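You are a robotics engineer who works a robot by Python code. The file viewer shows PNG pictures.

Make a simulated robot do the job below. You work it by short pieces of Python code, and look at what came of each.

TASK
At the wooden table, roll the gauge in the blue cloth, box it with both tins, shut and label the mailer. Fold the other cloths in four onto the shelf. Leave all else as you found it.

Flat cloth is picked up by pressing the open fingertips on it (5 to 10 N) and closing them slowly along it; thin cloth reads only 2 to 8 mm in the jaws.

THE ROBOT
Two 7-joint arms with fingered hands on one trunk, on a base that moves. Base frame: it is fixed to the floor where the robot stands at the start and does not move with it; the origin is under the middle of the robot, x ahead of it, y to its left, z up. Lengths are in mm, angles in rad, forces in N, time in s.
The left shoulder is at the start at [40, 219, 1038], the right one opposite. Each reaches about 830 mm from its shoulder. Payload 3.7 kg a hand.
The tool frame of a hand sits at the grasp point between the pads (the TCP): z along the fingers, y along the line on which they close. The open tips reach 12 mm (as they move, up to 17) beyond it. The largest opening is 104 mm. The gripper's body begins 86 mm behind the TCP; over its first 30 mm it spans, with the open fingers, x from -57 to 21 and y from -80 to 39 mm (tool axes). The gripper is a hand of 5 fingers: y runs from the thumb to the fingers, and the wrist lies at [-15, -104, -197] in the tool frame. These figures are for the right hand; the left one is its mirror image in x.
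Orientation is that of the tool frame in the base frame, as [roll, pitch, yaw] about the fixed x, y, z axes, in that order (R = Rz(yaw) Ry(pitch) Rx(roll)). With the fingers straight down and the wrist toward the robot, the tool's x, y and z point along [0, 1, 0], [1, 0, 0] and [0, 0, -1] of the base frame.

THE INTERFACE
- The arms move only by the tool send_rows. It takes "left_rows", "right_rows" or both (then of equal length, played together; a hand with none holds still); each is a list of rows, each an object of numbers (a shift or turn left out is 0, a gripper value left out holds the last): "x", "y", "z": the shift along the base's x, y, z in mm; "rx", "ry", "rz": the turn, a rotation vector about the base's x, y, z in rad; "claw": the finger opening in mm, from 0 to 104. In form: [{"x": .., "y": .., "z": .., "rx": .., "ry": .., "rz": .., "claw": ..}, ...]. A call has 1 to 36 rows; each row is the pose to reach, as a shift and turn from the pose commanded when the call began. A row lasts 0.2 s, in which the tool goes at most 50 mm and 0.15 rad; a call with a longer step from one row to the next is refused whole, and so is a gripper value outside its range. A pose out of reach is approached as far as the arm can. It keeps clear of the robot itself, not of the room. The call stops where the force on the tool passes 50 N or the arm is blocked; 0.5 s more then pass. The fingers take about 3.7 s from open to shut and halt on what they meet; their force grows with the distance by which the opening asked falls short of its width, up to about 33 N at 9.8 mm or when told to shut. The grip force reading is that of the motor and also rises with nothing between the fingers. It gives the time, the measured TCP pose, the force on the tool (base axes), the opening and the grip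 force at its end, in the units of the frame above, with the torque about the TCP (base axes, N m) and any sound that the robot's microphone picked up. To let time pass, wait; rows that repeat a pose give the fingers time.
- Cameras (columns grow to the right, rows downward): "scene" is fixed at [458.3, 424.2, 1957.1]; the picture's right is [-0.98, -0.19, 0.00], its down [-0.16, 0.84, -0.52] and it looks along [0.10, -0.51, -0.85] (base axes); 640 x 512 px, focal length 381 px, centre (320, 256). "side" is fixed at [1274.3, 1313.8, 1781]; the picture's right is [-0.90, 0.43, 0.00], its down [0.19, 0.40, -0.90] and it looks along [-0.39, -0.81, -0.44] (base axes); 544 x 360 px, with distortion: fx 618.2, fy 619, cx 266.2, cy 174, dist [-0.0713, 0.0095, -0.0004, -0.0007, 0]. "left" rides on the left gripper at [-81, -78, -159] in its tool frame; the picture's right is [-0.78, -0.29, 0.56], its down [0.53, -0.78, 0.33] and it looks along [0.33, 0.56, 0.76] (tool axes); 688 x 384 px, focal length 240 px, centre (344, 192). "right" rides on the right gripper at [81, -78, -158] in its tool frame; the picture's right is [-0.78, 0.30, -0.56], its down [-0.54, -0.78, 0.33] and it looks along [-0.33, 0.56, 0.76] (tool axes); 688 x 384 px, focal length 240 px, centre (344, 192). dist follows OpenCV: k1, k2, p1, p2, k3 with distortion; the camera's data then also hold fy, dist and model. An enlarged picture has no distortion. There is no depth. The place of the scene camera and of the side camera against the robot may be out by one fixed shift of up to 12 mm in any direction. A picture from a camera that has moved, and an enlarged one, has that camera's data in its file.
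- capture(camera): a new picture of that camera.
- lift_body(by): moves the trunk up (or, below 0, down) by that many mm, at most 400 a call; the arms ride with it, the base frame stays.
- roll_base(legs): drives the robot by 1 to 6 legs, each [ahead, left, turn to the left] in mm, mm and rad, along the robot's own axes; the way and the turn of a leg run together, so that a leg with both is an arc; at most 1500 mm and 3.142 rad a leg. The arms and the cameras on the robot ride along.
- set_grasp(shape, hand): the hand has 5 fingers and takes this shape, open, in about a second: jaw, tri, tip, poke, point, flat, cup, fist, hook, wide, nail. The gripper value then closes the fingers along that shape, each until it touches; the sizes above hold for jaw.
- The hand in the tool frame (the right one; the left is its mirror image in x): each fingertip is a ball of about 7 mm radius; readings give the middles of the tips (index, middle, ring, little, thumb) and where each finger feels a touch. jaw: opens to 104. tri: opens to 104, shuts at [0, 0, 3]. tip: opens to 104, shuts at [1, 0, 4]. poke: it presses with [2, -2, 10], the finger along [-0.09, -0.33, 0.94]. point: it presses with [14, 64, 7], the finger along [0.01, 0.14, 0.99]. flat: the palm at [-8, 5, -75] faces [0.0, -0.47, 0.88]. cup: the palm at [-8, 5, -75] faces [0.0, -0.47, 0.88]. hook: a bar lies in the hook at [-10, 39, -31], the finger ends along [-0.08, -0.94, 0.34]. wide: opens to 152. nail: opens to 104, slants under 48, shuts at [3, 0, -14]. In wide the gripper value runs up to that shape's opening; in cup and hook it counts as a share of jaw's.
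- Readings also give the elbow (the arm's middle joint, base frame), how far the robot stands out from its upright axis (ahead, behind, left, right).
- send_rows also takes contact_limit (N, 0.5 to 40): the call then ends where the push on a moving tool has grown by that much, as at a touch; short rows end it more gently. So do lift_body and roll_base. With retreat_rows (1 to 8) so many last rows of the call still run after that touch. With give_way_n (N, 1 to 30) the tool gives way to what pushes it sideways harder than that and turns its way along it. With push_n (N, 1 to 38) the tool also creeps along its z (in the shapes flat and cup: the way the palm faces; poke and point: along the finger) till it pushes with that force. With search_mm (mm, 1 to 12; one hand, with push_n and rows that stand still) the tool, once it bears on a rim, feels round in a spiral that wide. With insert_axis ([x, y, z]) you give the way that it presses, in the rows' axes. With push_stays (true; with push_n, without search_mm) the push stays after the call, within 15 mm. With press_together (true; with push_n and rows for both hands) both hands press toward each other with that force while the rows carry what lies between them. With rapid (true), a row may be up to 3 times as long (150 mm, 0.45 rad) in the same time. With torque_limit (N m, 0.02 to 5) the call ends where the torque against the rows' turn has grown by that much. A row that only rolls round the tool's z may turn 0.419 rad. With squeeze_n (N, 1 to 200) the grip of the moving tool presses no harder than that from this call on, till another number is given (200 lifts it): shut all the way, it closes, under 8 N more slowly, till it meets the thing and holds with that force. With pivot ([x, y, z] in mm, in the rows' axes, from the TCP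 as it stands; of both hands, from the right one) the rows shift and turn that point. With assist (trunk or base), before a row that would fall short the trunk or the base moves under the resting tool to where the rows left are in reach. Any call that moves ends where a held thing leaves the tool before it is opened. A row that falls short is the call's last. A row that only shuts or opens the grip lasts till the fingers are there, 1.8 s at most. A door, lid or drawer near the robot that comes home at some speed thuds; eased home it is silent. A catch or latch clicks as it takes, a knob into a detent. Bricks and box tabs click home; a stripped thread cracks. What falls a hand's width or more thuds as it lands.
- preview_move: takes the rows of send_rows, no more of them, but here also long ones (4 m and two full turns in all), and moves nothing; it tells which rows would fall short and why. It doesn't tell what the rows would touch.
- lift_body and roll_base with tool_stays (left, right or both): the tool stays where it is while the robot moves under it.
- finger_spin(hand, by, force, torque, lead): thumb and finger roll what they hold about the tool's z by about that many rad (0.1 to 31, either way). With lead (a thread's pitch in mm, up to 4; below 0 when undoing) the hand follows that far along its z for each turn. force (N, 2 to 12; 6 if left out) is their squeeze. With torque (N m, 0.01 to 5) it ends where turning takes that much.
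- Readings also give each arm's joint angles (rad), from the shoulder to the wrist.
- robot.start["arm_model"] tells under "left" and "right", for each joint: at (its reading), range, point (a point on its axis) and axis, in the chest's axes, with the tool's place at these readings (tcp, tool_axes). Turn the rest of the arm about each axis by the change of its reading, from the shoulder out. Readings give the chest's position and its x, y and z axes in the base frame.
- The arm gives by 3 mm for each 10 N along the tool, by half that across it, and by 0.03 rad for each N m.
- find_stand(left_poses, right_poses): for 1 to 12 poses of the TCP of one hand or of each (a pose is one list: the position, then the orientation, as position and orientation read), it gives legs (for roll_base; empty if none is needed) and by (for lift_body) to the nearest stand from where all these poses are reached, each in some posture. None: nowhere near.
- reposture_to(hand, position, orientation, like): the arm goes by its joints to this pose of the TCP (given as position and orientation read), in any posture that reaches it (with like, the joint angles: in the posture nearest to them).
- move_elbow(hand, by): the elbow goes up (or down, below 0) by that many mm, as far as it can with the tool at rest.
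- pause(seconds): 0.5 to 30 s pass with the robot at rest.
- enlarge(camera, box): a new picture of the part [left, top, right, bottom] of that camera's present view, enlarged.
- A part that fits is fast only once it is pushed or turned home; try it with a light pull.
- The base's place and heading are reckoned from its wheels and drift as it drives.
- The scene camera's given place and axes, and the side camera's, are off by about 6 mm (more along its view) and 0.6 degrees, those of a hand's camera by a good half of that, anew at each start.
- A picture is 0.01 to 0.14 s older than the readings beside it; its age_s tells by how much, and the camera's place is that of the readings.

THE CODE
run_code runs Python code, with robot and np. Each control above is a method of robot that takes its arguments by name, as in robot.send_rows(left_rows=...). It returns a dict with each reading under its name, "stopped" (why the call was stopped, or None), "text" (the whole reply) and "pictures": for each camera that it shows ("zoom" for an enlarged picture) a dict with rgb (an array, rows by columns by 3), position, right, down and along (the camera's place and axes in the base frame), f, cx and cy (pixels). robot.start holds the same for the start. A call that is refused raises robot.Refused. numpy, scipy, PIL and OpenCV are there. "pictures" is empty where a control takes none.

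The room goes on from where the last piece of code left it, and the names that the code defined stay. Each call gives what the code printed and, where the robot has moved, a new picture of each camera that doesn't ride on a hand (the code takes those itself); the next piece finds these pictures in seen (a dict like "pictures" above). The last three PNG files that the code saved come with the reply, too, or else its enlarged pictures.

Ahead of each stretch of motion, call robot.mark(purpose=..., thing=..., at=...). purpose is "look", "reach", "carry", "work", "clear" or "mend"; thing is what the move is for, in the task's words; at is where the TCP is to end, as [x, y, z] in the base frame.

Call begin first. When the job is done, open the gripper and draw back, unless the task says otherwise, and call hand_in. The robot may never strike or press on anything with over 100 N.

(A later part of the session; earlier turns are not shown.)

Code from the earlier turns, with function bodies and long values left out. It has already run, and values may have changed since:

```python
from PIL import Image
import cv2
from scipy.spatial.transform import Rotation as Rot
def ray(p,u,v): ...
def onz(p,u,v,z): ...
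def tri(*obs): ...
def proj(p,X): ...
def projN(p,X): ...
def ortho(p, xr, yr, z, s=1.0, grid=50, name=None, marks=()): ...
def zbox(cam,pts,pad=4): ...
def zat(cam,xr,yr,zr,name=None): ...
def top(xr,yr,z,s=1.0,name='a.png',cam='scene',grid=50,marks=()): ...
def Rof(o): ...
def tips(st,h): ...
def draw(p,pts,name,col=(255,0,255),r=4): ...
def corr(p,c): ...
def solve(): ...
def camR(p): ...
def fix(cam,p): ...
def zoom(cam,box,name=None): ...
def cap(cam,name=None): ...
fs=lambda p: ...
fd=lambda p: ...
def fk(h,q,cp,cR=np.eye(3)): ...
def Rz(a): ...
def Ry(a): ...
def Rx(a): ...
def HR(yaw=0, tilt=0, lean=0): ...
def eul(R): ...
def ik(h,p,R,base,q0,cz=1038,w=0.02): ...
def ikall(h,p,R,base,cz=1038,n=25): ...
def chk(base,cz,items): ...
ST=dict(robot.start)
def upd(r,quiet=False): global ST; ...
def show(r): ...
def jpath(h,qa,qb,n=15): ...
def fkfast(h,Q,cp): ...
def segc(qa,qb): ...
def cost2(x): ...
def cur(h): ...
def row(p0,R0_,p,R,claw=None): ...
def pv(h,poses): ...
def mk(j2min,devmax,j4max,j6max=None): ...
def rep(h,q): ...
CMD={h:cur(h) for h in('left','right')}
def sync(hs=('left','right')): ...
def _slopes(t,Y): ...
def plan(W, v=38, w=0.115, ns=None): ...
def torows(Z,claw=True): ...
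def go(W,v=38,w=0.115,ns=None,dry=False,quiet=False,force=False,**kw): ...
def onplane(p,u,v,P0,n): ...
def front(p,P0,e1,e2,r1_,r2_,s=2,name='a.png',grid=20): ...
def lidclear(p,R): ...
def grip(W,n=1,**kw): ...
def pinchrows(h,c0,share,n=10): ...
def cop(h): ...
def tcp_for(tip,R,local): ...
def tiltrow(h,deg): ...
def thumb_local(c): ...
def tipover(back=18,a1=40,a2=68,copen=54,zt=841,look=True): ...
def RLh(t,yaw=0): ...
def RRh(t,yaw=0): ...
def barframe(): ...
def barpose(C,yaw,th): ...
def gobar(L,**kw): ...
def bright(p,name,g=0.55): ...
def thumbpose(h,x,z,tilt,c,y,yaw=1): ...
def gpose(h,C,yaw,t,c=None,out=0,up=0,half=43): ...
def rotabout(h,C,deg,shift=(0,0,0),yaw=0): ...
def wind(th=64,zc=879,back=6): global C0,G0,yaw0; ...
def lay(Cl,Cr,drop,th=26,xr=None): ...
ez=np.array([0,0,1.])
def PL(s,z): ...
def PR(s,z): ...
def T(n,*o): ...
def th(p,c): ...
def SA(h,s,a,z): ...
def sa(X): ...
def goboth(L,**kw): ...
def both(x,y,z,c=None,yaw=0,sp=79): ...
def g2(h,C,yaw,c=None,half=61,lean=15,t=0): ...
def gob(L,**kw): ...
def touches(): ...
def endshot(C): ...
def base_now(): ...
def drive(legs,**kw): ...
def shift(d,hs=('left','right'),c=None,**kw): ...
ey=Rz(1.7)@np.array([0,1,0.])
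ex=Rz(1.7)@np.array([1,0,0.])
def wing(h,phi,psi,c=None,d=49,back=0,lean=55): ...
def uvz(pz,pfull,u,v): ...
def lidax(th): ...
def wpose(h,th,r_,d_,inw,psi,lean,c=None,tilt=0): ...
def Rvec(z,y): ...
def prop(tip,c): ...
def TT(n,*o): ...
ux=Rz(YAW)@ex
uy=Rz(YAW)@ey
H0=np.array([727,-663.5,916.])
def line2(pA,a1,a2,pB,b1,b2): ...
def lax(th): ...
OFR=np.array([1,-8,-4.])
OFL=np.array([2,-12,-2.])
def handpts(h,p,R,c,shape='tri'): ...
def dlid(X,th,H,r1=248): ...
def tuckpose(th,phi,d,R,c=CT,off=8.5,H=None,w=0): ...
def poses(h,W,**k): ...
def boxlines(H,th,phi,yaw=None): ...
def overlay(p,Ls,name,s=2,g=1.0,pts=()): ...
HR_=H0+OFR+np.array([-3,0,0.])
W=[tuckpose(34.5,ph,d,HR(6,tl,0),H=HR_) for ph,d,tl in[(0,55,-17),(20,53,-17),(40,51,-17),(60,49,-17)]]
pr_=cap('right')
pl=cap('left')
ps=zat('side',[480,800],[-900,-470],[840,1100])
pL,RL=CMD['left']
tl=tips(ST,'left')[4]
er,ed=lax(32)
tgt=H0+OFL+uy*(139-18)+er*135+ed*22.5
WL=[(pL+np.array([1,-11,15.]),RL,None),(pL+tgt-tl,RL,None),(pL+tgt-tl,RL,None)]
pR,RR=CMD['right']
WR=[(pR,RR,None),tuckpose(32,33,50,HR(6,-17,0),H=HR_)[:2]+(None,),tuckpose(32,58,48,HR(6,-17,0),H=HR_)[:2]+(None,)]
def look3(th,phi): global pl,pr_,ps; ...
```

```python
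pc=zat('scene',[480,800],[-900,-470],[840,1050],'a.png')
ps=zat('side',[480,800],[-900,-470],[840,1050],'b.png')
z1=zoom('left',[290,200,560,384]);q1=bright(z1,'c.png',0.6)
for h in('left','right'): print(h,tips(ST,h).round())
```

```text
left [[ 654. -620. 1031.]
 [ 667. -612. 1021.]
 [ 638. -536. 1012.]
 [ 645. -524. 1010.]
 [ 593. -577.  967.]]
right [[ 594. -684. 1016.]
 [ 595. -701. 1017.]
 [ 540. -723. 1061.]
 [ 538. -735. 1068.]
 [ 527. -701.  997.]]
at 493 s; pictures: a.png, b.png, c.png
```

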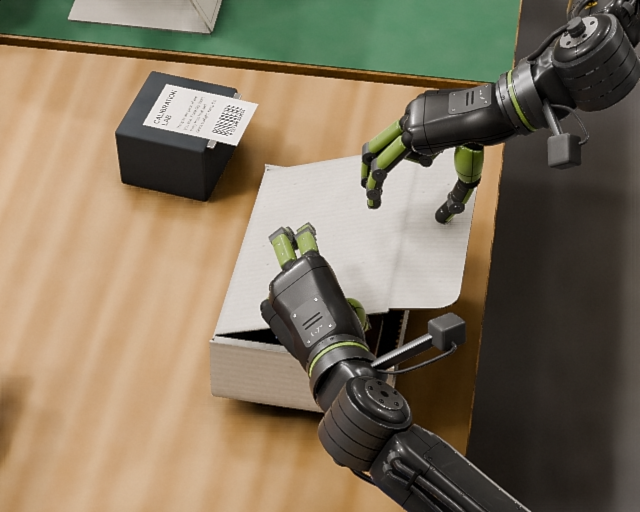

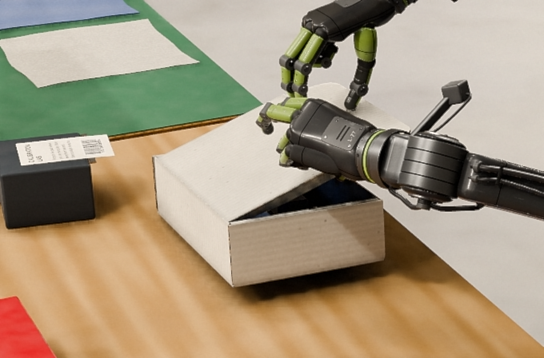

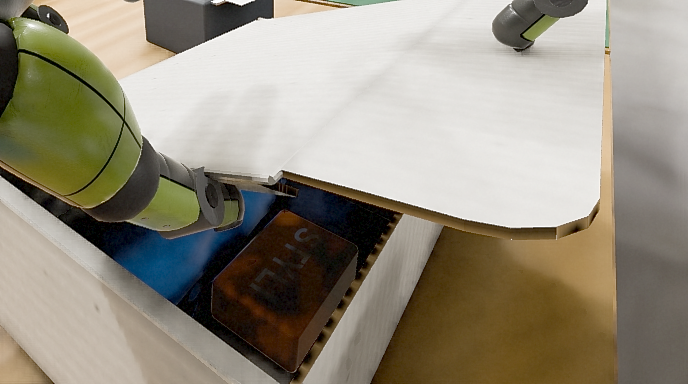

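```python
BLt=TT('BLt',(pc,211,341),(ps,229,224))
BLb=TT('BLb',(pc,211,396),(ps,233,286))
BRt=TT('BRt',(pc,267,165),(ps,153,156))
print('BRb',onz(ps,157,212,840))
from scipy.optimize import least_squares
def boxmodel(x):
    Hh=x[:3];Rb=Rot.from_euler('xyz',x[3:6],degrees=True).as_matrix();th,phi=x[6:8]
    a,b,c_=Rb.T
    cs,sn=np.cos(np.radians(th)),np.sin(np.radians(th));er,ed=-a*cs+c_*sn,-a*sn-c_*cs
    f=np.radians(phi);t=np.cos(f)*er+np.sin(f)*ed;C=Hh+181*er
    return dict(BLt=Hh+b*148,BRt=Hh-b*148,BLb=Hh+b*148-c_*76,BRb=Hh-b*148-c_*76,FLt=Hh+b*148-a*187,FLb=Hh+b*148-a*187-c_*76,CL=C+b*138,CR=C-b*138,C=C,t=t,b=b,er=er,ed=ed,a=a,c=c_)
def lineres(p,A,B,uv):
    a,b=proj(p,A),proj(p,B);d=(b-a)/np.linalg.norm(b-a);return d[0]*(uv[1]-a[1])-d[1]*(uv[0]-a[0])
def res(x):
    m=boxmodel(x);r=[]
    for k,p,uv in[('BLt',pc,(211,341)),('BLb',pc,(211,396)),('BRt',pc,(267,165)),('CL',pc,(388,309)),('BLt',ps,(229,224)),('BLb',ps,(233,286)),('BRt',ps,(153,156)),('BRb',ps,(157,212)),('FLt',ps,(383,201)),('FLb',ps,(385,259))]:
        r+=list(proj(p,m[k])-uv)
    r+=list((proj(z1,m['CL']+OFL)-(283,176))*0.15)
    tipA=m['C']+m['t']*66+m['b']*100;tipB=m['C']+m['t']*66-m['b']*50
    r+=[lineres(z1,tipA+OFL,tipB+OFL,(601,150))*0.15,lineres(pc,tipA,tipB,(464,280))]
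    r+=[((tips(ST,'right')[4]-OFR-m['C'])@np.cross(m['b'],m['t'])-8.5)*0.5]
    return np.array(r)
s=least_squares(res,np.r_[735,-680,925,4,0,-2,22,15]);print(s.x.round(1),s.fun.round(1))
m=boxmodel(s.x);print({k:v.round(2) for k,v in m.items()})
v=tips(ST,'right')[4]-OFR-m['C'];print('R thumb d',v@m['t'],'w',v@m['b'])
v=tips(ST,'left')[4]-OFL-s.x[:3];print('L thumb r',v@m['er'],'w',v@m['b'],'depth',v@m['ed'])
```

```text
BLt [ 735. -535.  945.] [0.6, 0.6]
BLb [ 738. -528.  872.] [0.7, 0.7]
BRt [ 740. -834.  919.] [0.3, 0.3]
BRb [ 739.16 -841.76  840.  ]
[ 737.7 -685.1  932.6    4.6   -1.7    1.    19.6   13.5] [ 0.8 -1.9  1.2 -1.  -0.9 -0.7 -0.2  1.1  0.3 -0.5  0.2  1.4 -0.1 -0.7
  0.3  1.2  1.3 -1.5  1.2  2.3 -1.1 -0.6  0.4  1.9  0.6]
{'BLt': array([ 734.81, -537.61,  944.48]), 'BRt': array([ 740.57, -832.59,  920.71]), 'BLb': array([ 736.94, -531.46,  868.76]), 'BRb': array([ 742.71, -826.45,  844.99]), 'FLt': array([ 547.91, -540.81,  938.94]), 'FLb': array([ 550.05, -534.67,  863.22]), 'CL': array([ 562.92, -555.41,  999.24]), 'CR': array([ 568.29, -830.47,  977.08]), 'C': array([ 565.61, -692.94,  988.16]), 't': array([-1.  , -0.03,  0.08]), 'b': array([-0.02,  1.  ,  0.08]), 'er': array([-0.95, -0.04,  0.31]), 'ed': array([-0.31,  0.07, -0.95]), 'a': array([1.  , 0.02, 0.03]), 'c': array([-0.03, -0.08,  1.  ])}
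R thumb d 40.84730338600652 w 1.7255328287222889
L thumb r 145.00262021395778 w 125.44038810014946 depth 19.311486705241876
at 493 s; pictures: none, as the robot has not moved
```

```python
YAW=1.0;ux=Rz(YAW)@ex;uy=Rz(YAW)@ey;H0=np.array([738,-678.5,916.]);HR_=H0+OFR
def tp(th,ph,d,w,R): return tuckpose(th,ph,d,R,H=HR_,w=w)[:2]+(None,)
WR=[tp(32,5,44,2,HR(3,-17,0)),tp(33,2,55,68,HR(1,-17,-10))]
print(CMD['right'][0].round(),[w[0].round() for w in WR])
def hh(pr,Rr,cr,pl_,Rl,cl):
    A=handpts('right',pr,Rr,cr);B=handpts('left',pl_,Rl,cl)
    return min((round(float(np.linalg.norm(a-b)-ra-rb)),i,j) for i,(a,ra) in enumerate(A) for j,(b,rb) in enumerate(B))
for w_ in [WR[1]]+[tp(29,ph,d,68,HR(1,tl,-10)) for ph,d,tl in[(30,52,-17),(60,49,-20),(90,46,-22),(110,44,-22)]]:
    print(w_[0].round(),hh(w_[0],w_[1],56,*cur('left'),84))
robot.mark(purpose='mend',thing='mailer tuck flap',at=[float(x) for x in WR[-1][0]])
r=go({'right':WR},v=[9,16])
look3(33,2)
pc=zat('scene',[480,800],[-900,-470],[840,1050])
```

```text
[ 559. -695. 1008.] [array([ 583., -692., 1049.]), array([ 575., -628., 1059.])]
[ 575. -628. 1059.] (40, 0, 2)
[ 559. -628. 1020.] (48, 0, 0)
[ 564. -628.  997.] (43, 0, 10)
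[ 580. -627.  979.] (30, 2, 0)
[ 594. -627.  973.] (19, 2, 0)
t 495.8 stopped: None base [46.4, -687.3, -0.011] chest [48.3, -684.9, 1106.7]
  left [625.5, -593.0, 1001.1] [2.336, 0.604, 0.527] F [-0.2, 1.1, 0.0] w 82.3 0.1 q [ 0.96  0.76 -0.81  1.47  2.19 -0.7  -0.44] elb [297.0, -263.0, 982.1]
  right [574.7, -627.3, 1059.6] [2.84, -0.167, 1.64] F [0.1, 0.4, -0.5] w 55.7 0.2 q [ 1.83  0.26 -1.52  1.78  0.91 -1.42  1.58] elb [383.0, -971.0, 1189.1]
  | left_touch: [-, -, -, -, [-2.0, -44.8, 5.3]]
  | right joints allow a turn about the tool's z of: [2.094, -2.967]
at 496 s; pictures: scene, side, a.png, b.png, c.png
```

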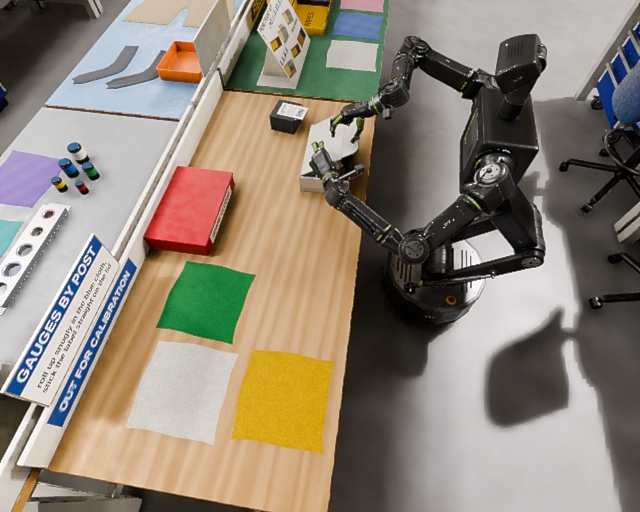

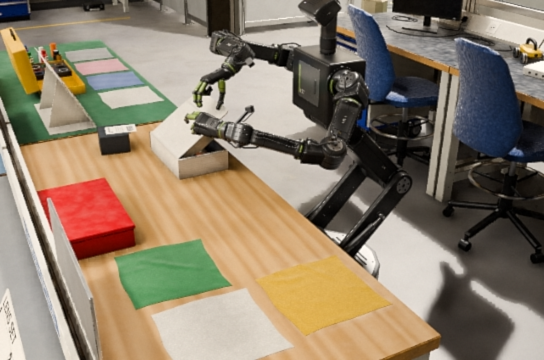

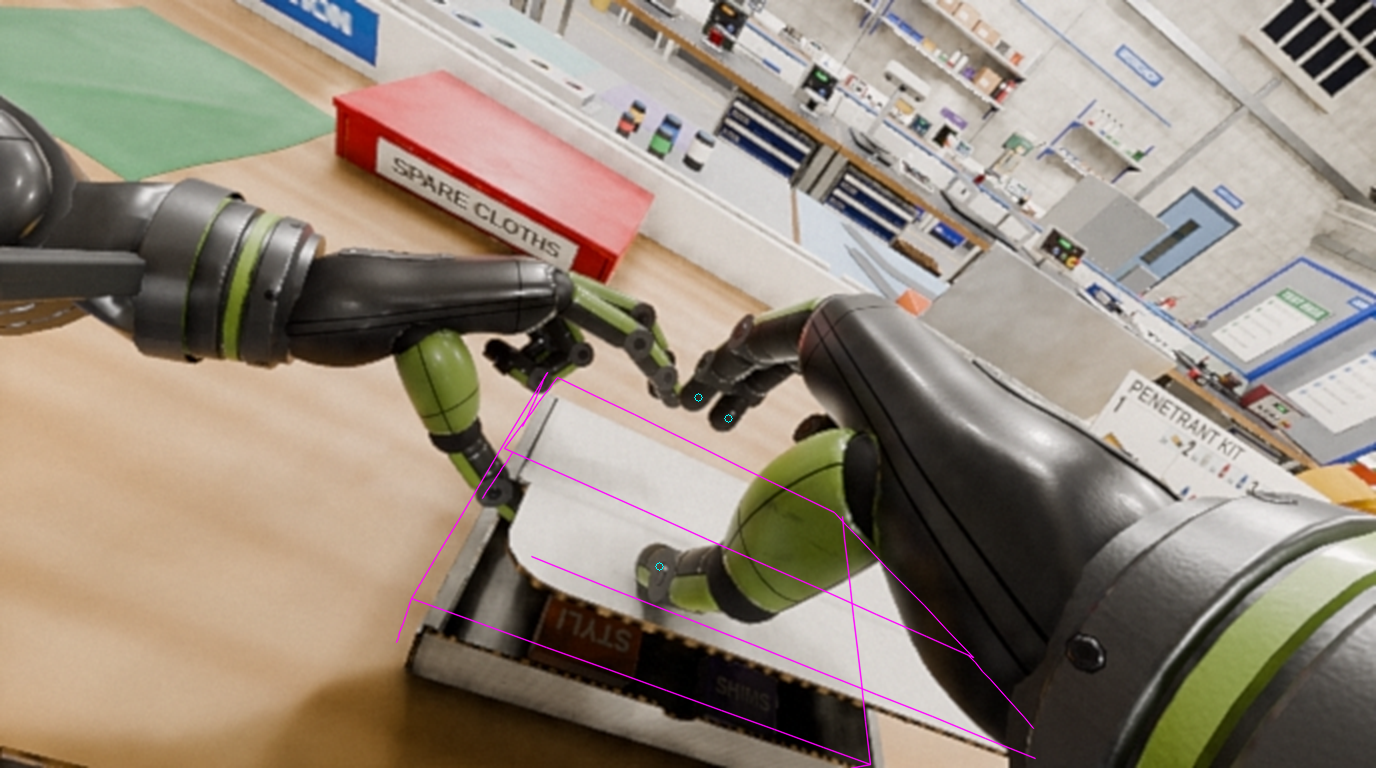

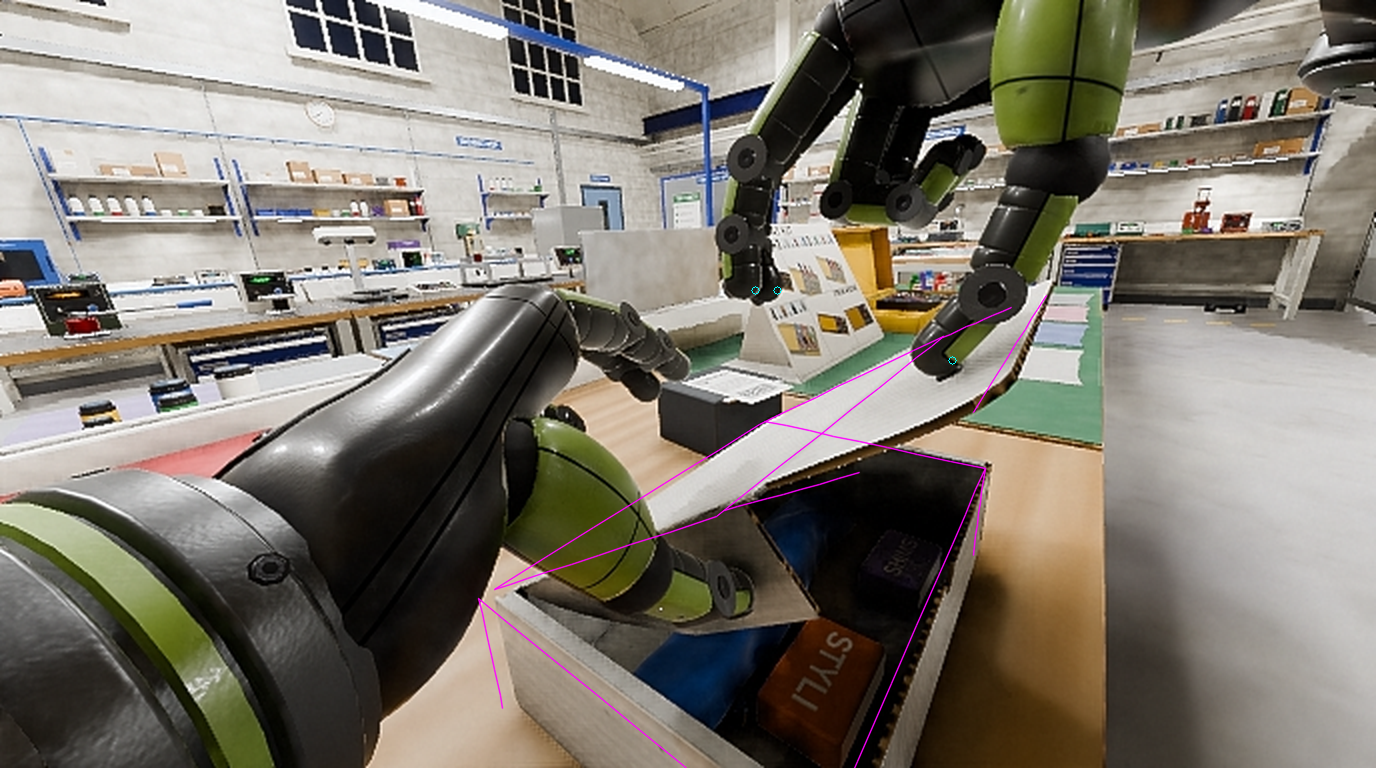

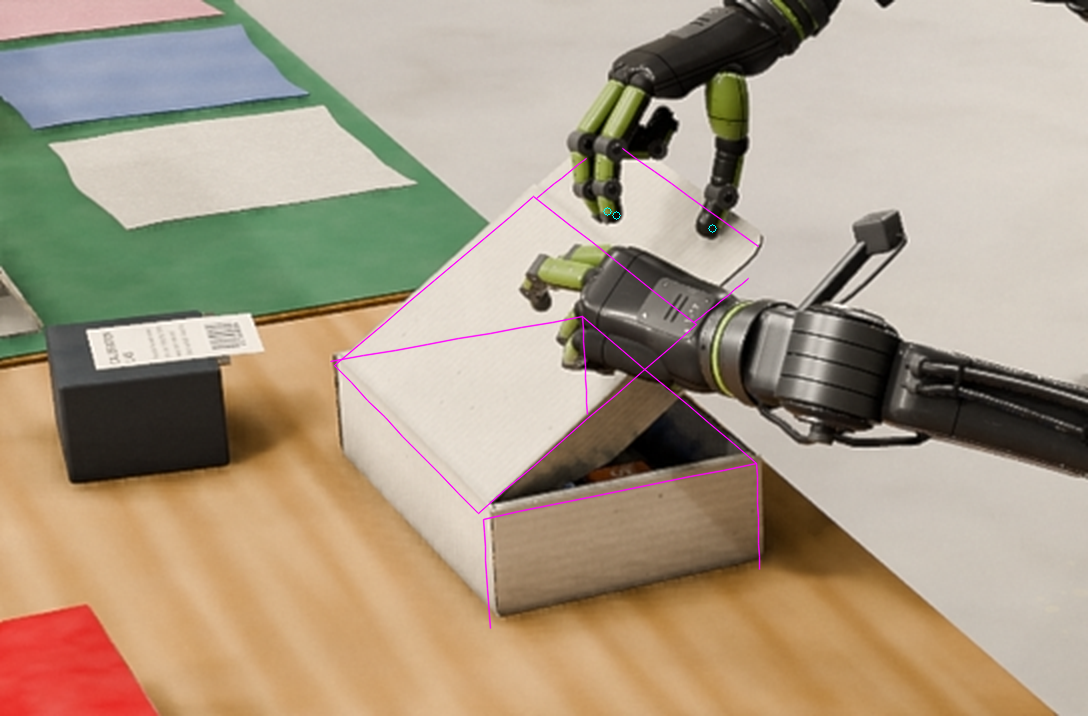

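```python
pc=zat('scene',[480,800],[-900,-470],[840,1050],'a.png')
z1=zoom('left',[230,130,560,384]);q1=bright(z1,'b.png',0.6)
Image.fromarray(ps['rgb']).resize((1088,716),Image.LANCZOS).save('c.png')
```

```text
at 496 s; pictures: a.png, b.png, c.png
```

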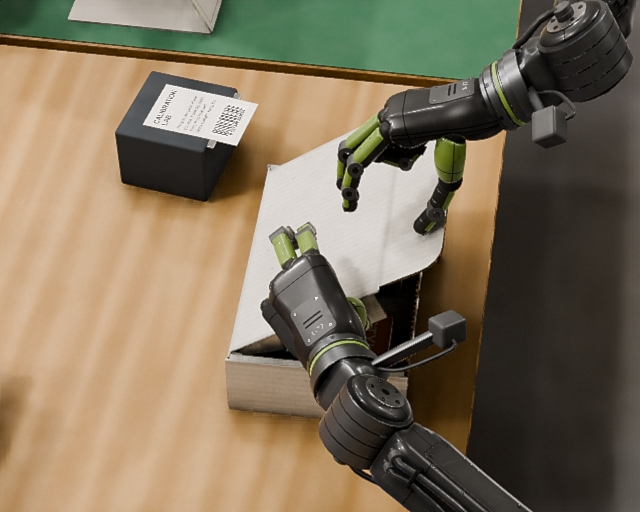

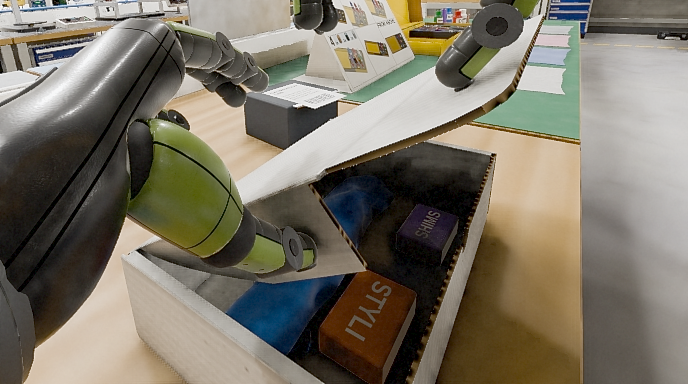

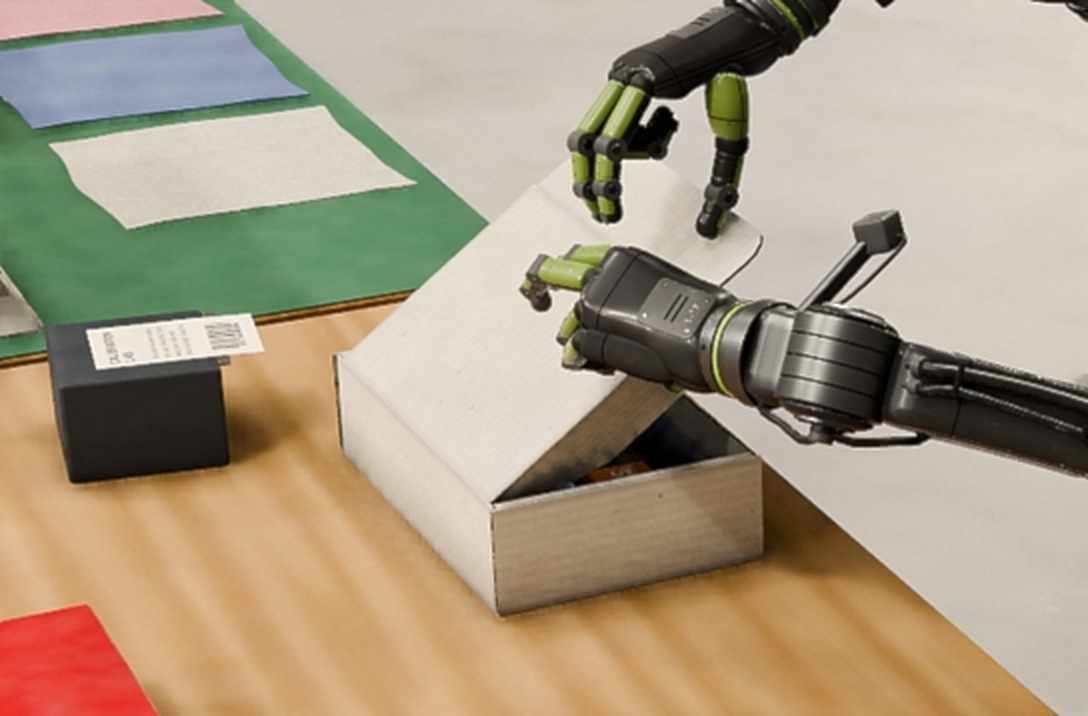

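```python
def res(y):
    x=np.r_[y[0],y[1],y[2],0,0,y[3],y[4],y[5]]
    m=boxmodel(x);r=[]
    for k,p,uv in[('BLt',pc,(226,359)),('BLb',pc,(228,408)),('BRt',pc,(269,165)),('CL',pc,(379,288)),('BLt',ps,(246,253)),('BLb',ps,(249,307)),('BRt',ps,(166,178)),('BRb',ps,(171,225)),('FLt',ps,(381,229)),('FLb',ps,(381.5,276)),('CR',ps,(268.5,93))]:
        r+=list(proj(p,m[k])-uv)
    r+=list((proj(z1,m['CL']+OFL)-(325,173))*0.2)
    tipA=m['C']+m['t']*66+m['b']*100;tipB=m['C']+m['t']*66-m['b']*50
    r+=[lineres(z1,tipA+OFL,tipB+OFL,(527,55))*0.2,lineres(pc,tipA,tipB,(445,235))]
    return np.array(r)
s=least_squares(res,np.r_[735,-680,916,4,33,5]);print(s.x.round(1),s.fun.round(1))
y=s.x;m=boxmodel(np.r_[y[0],y[1],y[2],0,0,y[3],y[4],y[5]])
v=tips(ST,'right')[4]-OFR-m['C'];print('R thumb d',v@m['t'],'w',v@m['b'],'off',v@np.cross(m['b'],m['t']))
v=tips(ST,'left')[4]-OFL-y[:3];print('L thumb r',v@m['er'],'w',v@m['b'],'depth',v@m['ed'])
```

```text
[ 730.5 -688.9  917.6    3.3   34.2    2.1] [ 0.1 -1.7  1.1 -0.3 -0.7 -0.6 -0.   1.9 -0.5  0.7 -0.   1.3  1.2 -1.7
  0.4  1.6 -0.  -3.3  0.8  2.7 -1.7 -1.  -0.8  0.2 -0.4  0.3]
R thumb d 47.480056089507535 w 81.06082452319022 off 6.210057146529184
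L thumb r 141.48526618455872 w 132.2232434555906 depth 30.3284227578112
at 496 s; pictures: none, as the robot has not moved
```

```python
YAW=3.3;ux=Rz(YAW)@ex;uy=Rz(YAW)@ey;H0=np.array([730.5,-688.9,917.]);HR_=H0+OFR;HL_=H0+OFL
RL=CMD['left'][1];pL=CMD['left'][0]
er,ed=lax(32);tgt=HL_+uy*123+er*143+ed*25
pC=tcp_for(tgt,RL,[0,-19.5,2]);print(pL.round(),pC.round(),tgt.round(),tips(ST,'left')[4].round())
def tp(th,ph,d,w,R,off=8.5): return tuckpose(th,ph,d,R,H=HR_,w=w,off=off)[:2]+(None,)
wr=tp(34,2,55,66,HR(-5,-20,-10),off=9)
for w_ in [wr]+[tp(31,ph,d,66,HR(-5,tl,-10)) for ph,d,tl in[(30,52,-24),(60,49,-28),(90,46,-33),(110,44,-36)]]:
    print(w_[0].round(),hh(w_[0],w_[1],56,pC,RL,25),'finger n',((w_[0]+w_[1]@[6,35.5,3]-HR_)@-lax(31)[1]).round())
robot.mark(purpose='reach',thing='mailer lid',at=[float(x) for x in pC])
r=go({'left':[(pC,RL,25),(pC,RL,0)],'right':[wr,wr]},ns=[10,1],squeeze_n=12)
for h in('left','right'): print(h,tips(ST,h).round(),ST[h+'_fingertips'])
look3(32,2)
```

```text
[ 626. -593. 1001.] [ 601. -596.  982.] [ 588. -590.  970.] [ 591. -576.  970.]
[ 567. -651. 1066.] (64, 0, 2) finger n 75.0
[ 551. -652. 1033.] (53, 0, 0) finger n 40.0
[ 554. -652. 1009.] (38, 0, 0) finger n 23.0
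[ 568. -650.  993.] (26, 0, 0) finger n 18.0
[ 581. -649.  988.] (22, 0, 0) finger n 22.0
t 499.6 stopped: None base [46.4, -687.3, -0.011] chest [48.8, -685.6, 1107.7]
  left [601.7, -597.3, 982.5] [2.332, 0.603, 0.526] F [2.6, -1.0, 0.8] w 34.4 4.9 q [ 0.88  0.8  -0.79  1.58  2.18 -0.63 -0.44] elb [278.0, -252.0, 971.0]
  right [566.9, -651.2, 1065.2] [2.787, -0.169, 1.544] F [0.1, 0.8, -0.3] w 56.8 0.0 q [ 1.86  0.29 -1.54  1.87  0.86 -1.52  1.71] elb [378.9, -980.0, 1197.0]
  | left_touch: [[-8.0, 17.7, 5.8], [11.1, 19.8, 8.1], -, -, [-2.5, -16.9, 3.5]]
  | left joints allow a turn about the tool's z of: [1.745, -0.349]
  | right joints allow a turn about the tool's z of: [1.745, -3.84]
left [[ 613. -613.  999.]
 [ 625. -606.  989.]
 [ 614. -533.  999.]
 [ 620. -524.  996.]
 [ 586. -590.  968.]] [[-8.1, 23.6, 3.9], [9.1, 24.1, 4.0], [26.2, -6.3, -61.7], [35.2, -7.5, -67.4], [0.5, -22.5, 1.8]]
right [[ 601. -645. 1074.]
 [ 600. -662. 1072.]
 [ 540. -683. 1110.]
 [ 536. -695. 1114.]
 [ 534. -649. 1050.]] [[8.6, 34.9, 4.5], [-8.4, 34.2, 3.6], [-24.3, -6.8, -55.3], [-35.7, -8.5, -62.6], [-1.0, -36.6, 2.7]]
at 500 s; pictures: scene, side, a.png, b.png, c.png
```

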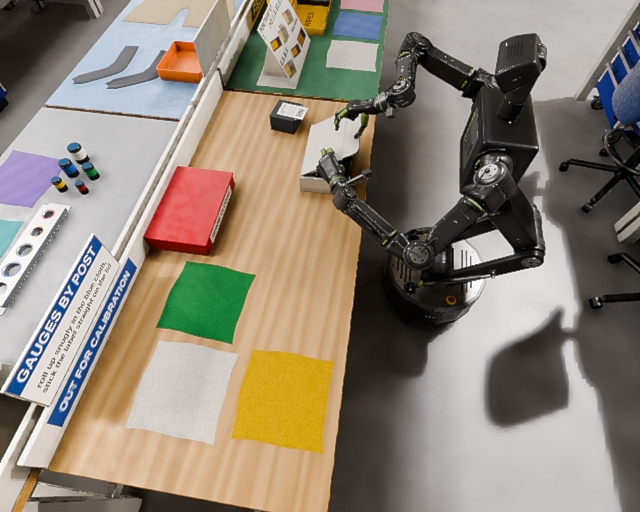

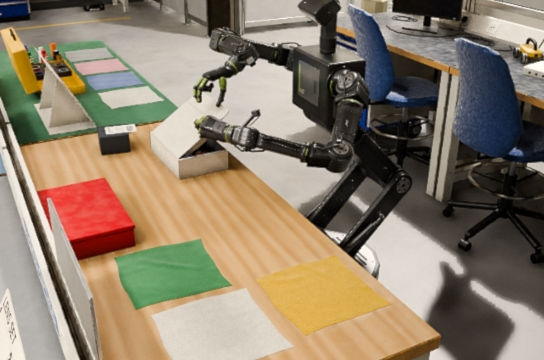

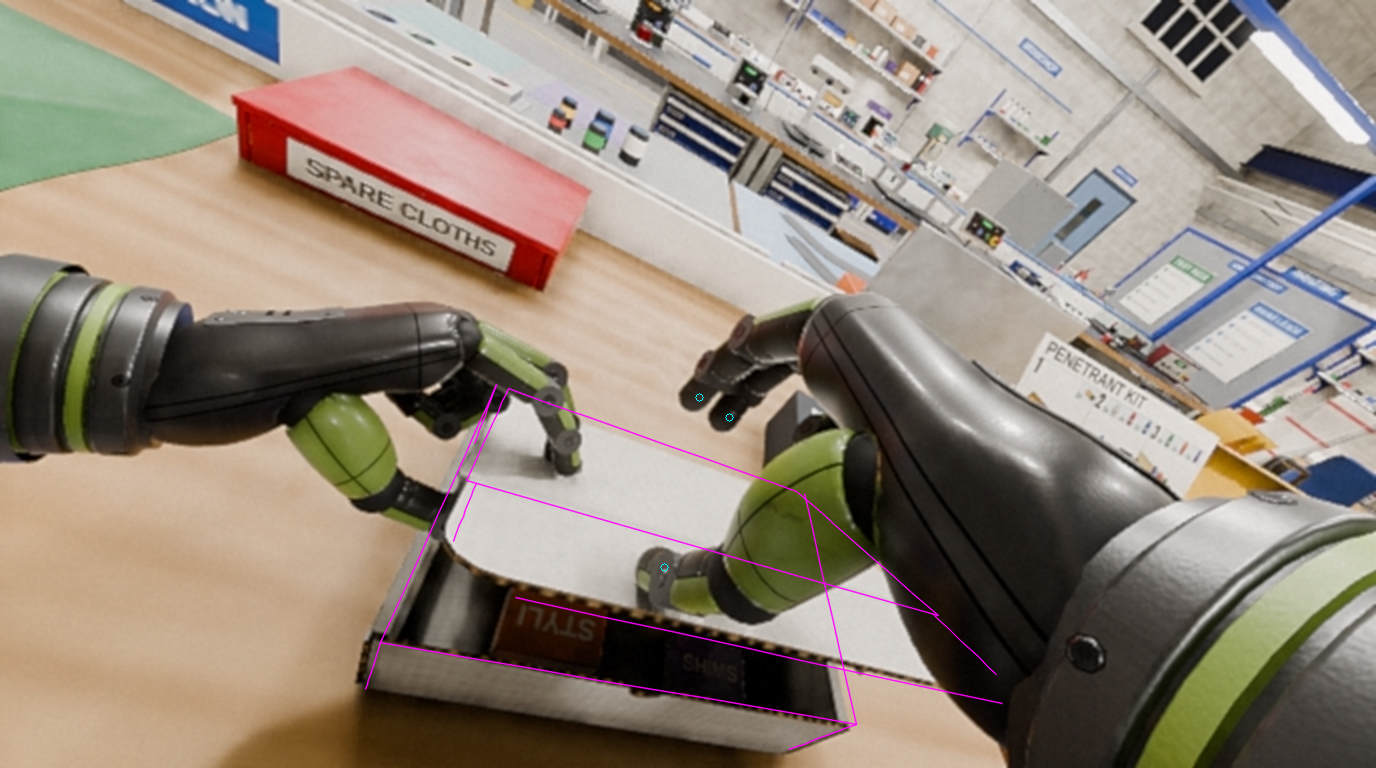

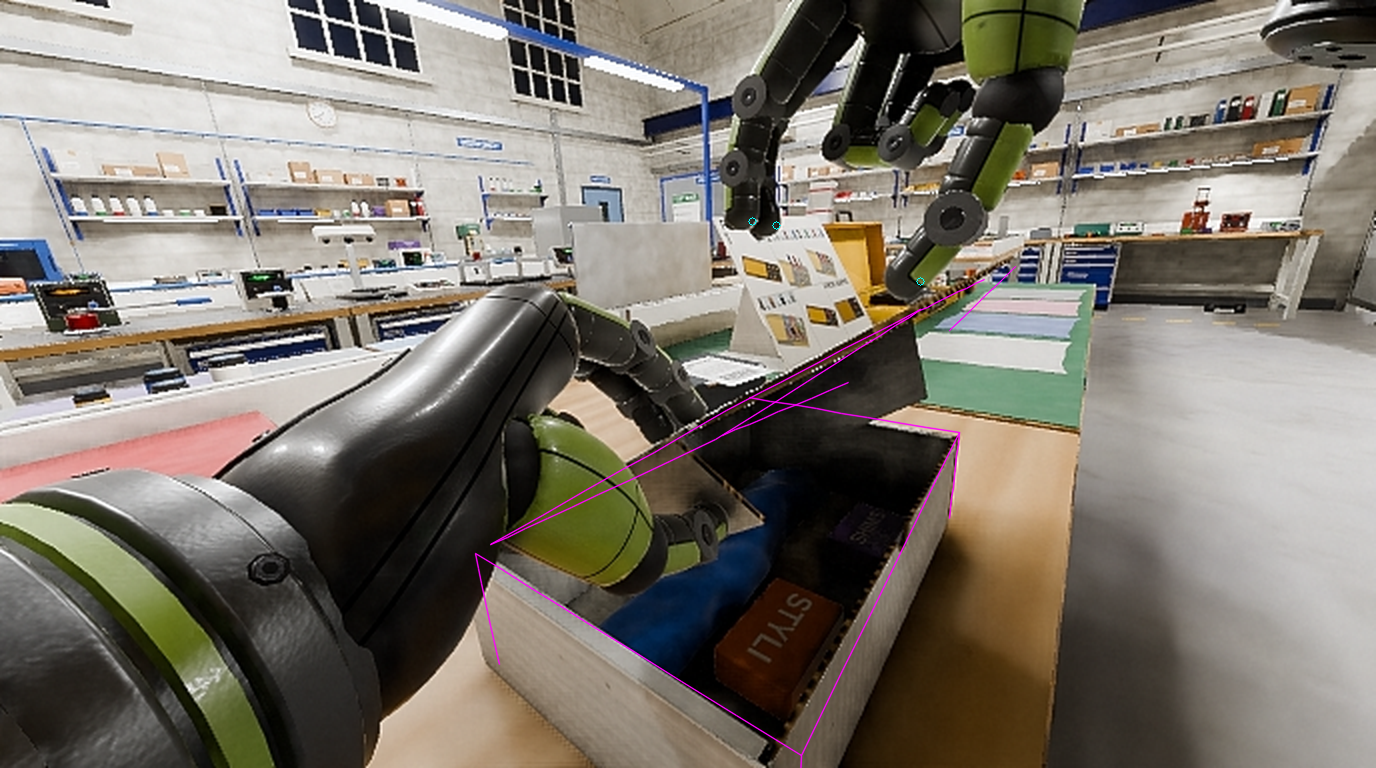

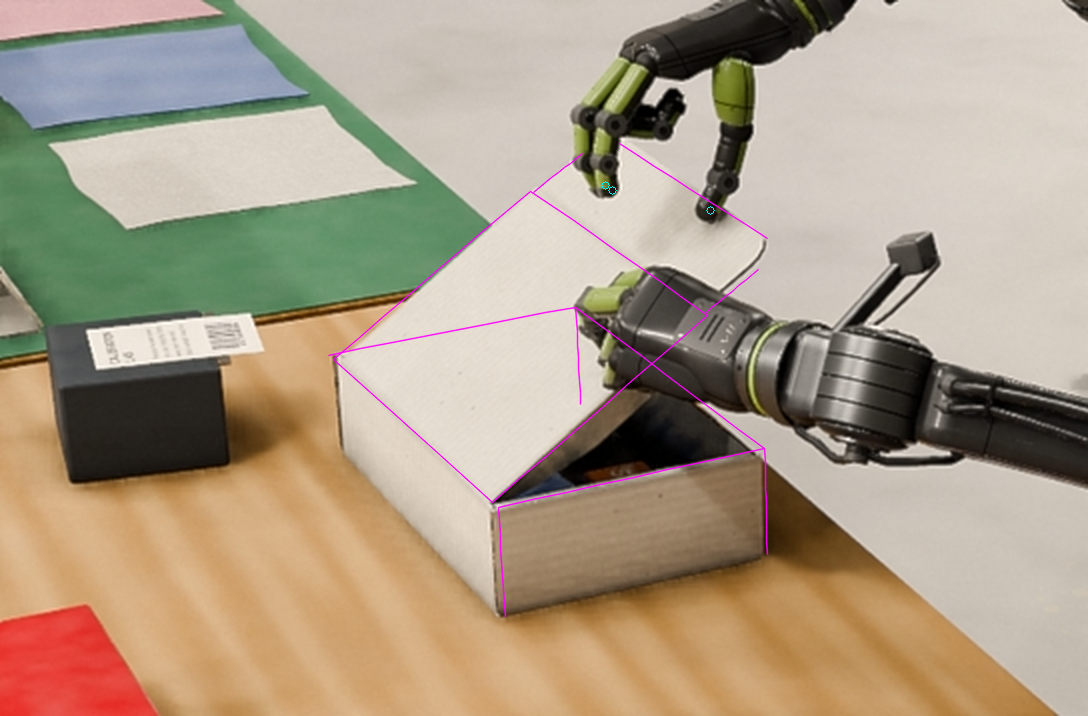

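```python
HR_=H0+OFR+np.array([-2,0,0.])
WR=[tp(31,ph,d,66,HR(-5,tl,-10)) for ph,d,tl in[(5,55,-21),(25,53,-24),(45,51,-27)]]
robot.mark(purpose='work',thing='mailer tuck flap',at=[float(x) for x in WR[-1][0]])
r=go({'right':WR},v=10)
look3(31,45)
```

```text
t 501.6 stopped: stopped in row 6 (left hand): the held thing left the tool; the commanded pose is now the measured one base [46.4, -687.3, -0.011] chest [48.7, -685.0, 1106.0]
  left [600.3, -598.1, 979.0] [2.325, 0.603, 0.523] F [-1.6, 0.2, -0.1] w 17.6 11.5 q [ 0.87  0.8  -0.79  1.59  2.19 -0.63 -0.45] elb [276.0, -252.9, 967.0]
  right [549.1, -652.5, 1030.6] [2.681, -0.163, 1.562] F [2.6, 0.8, 3.4] w 53.2 0.1 q [ 1.82  0.29 -1.64  2.02  0.68 -1.58  1.87] elb [383.0, -980.1, 1183.2]
  | left_touch: [-, [13.5, 8.8, 9.0], -, -, [-0.8, -18.7, -24.9]]
  | right_touch: [-, -, -, -, [-4.4, -36.4, 11.4]]
  | right joints allow a turn about the tool's z of: [1.396, -1.222]
  | stopped in row 6 (left hand): the held thing left the tool; the commanded pose is now the measured one
at 502 s; pictures: scene, side, a.png, b.png, c.png
```

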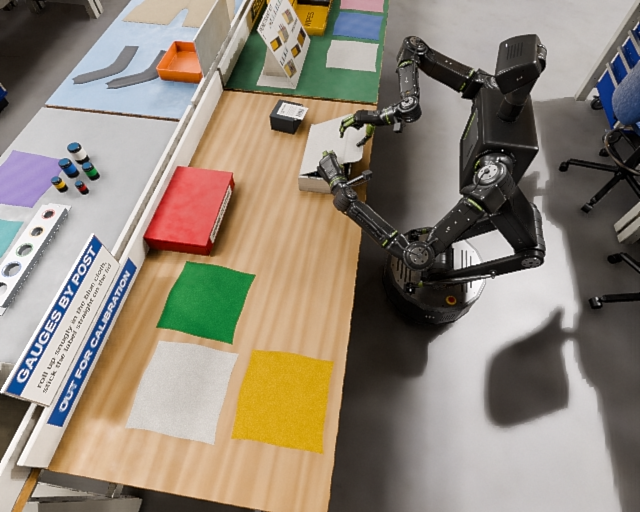

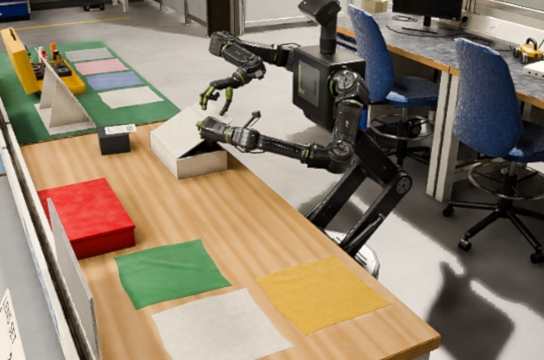

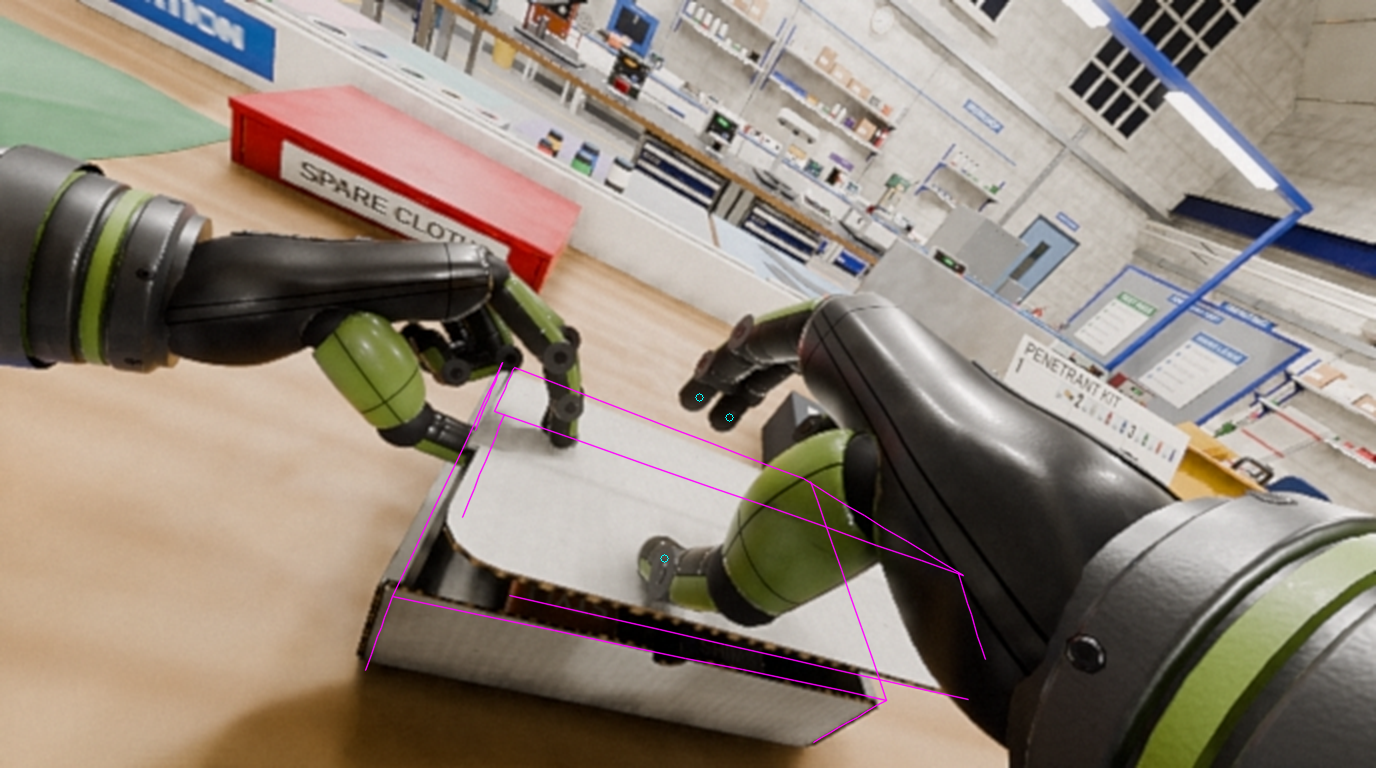

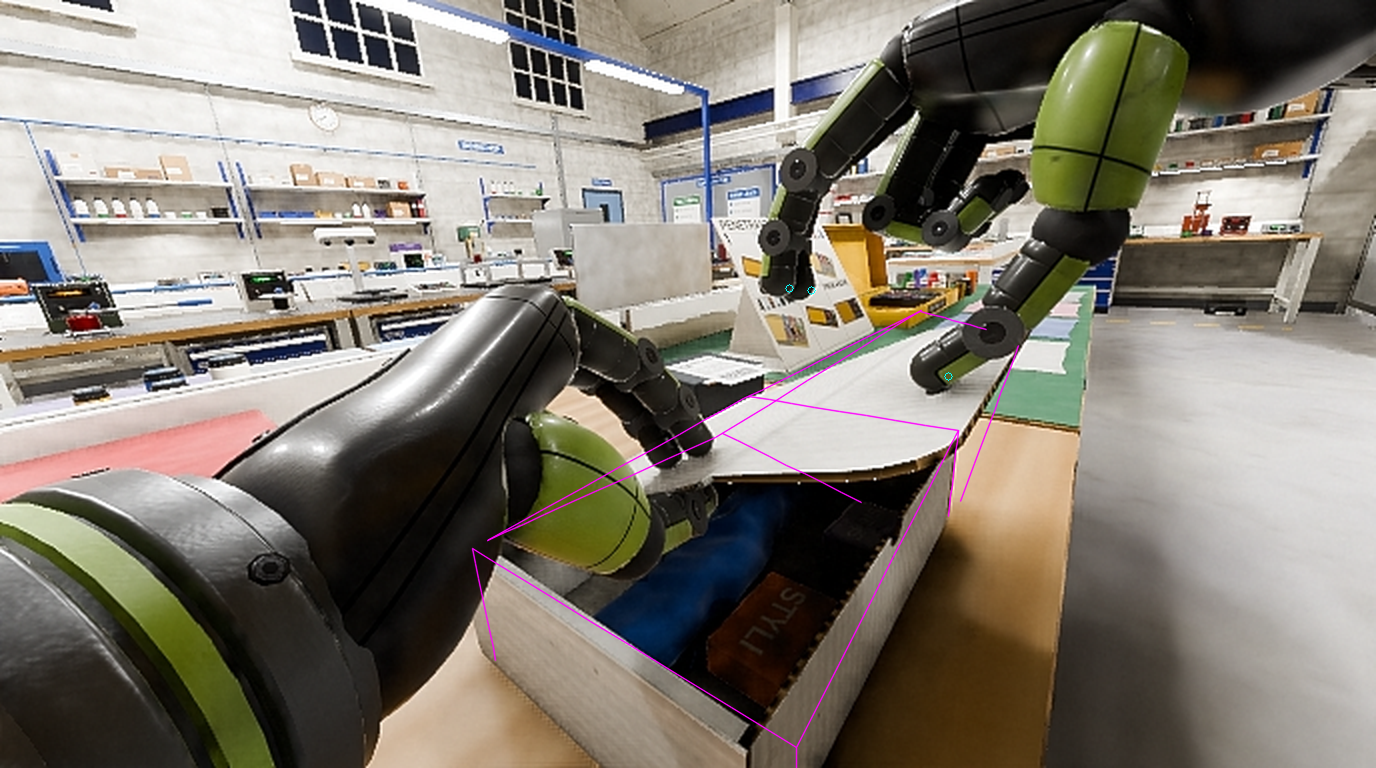

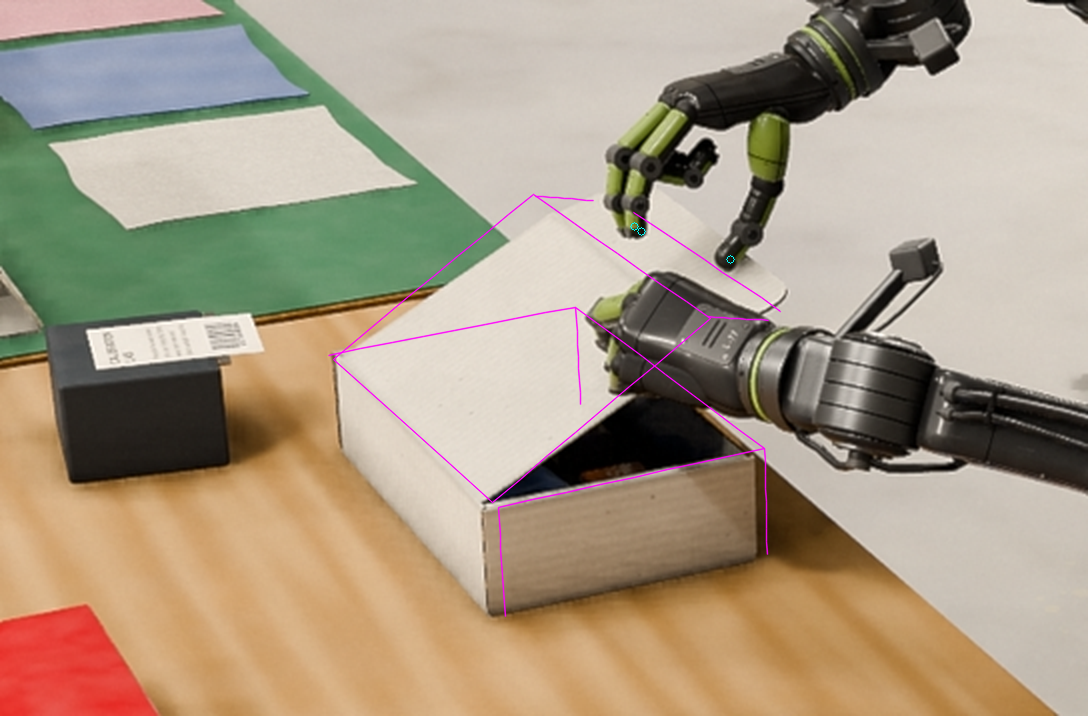

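```python
pc=zat('scene',[480,800],[-900,-470],[840,1050],'a.png')
Image.fromarray(ps['rgb']).resize((1088,716),Image.LANCZOS).save('b.png')
z1=zoom('left',[290,130,520,290]);q1=bright(z1,'c.png',0.6)
for h in('left','right'): print(h,tips(ST,h).round(),ST[h+'_fingertips'])
```

```text
left [[ 600. -606.  988.]
 [ 616. -600.  980.]
 [ 613. -532.  999.]
 [ 621. -523.  994.]
 [ 592. -593.  970.]] [[-8.4, 8.1, 1.0], [9.4, 12.2, 1.7], [25.0, -4.1, -65.2], [37.6, -5.5, -70.1], [0.6, -13.1, 0.6]]
right [[ 582. -646. 1043.]
 [ 581. -663. 1041.]
 [ 518. -684. 1073.]
 [ 513. -696. 1076.]
 [ 520. -649. 1014.]] [[8.6, 34.9, 4.5], [-8.4, 34.2, 3.6], [-24.3, -6.8, -55.3], [-35.7, -8.5, -62.6], [0.5, -33.8, 2.5]]
at 502 s; pictures: a.png, b.png, c.png
```

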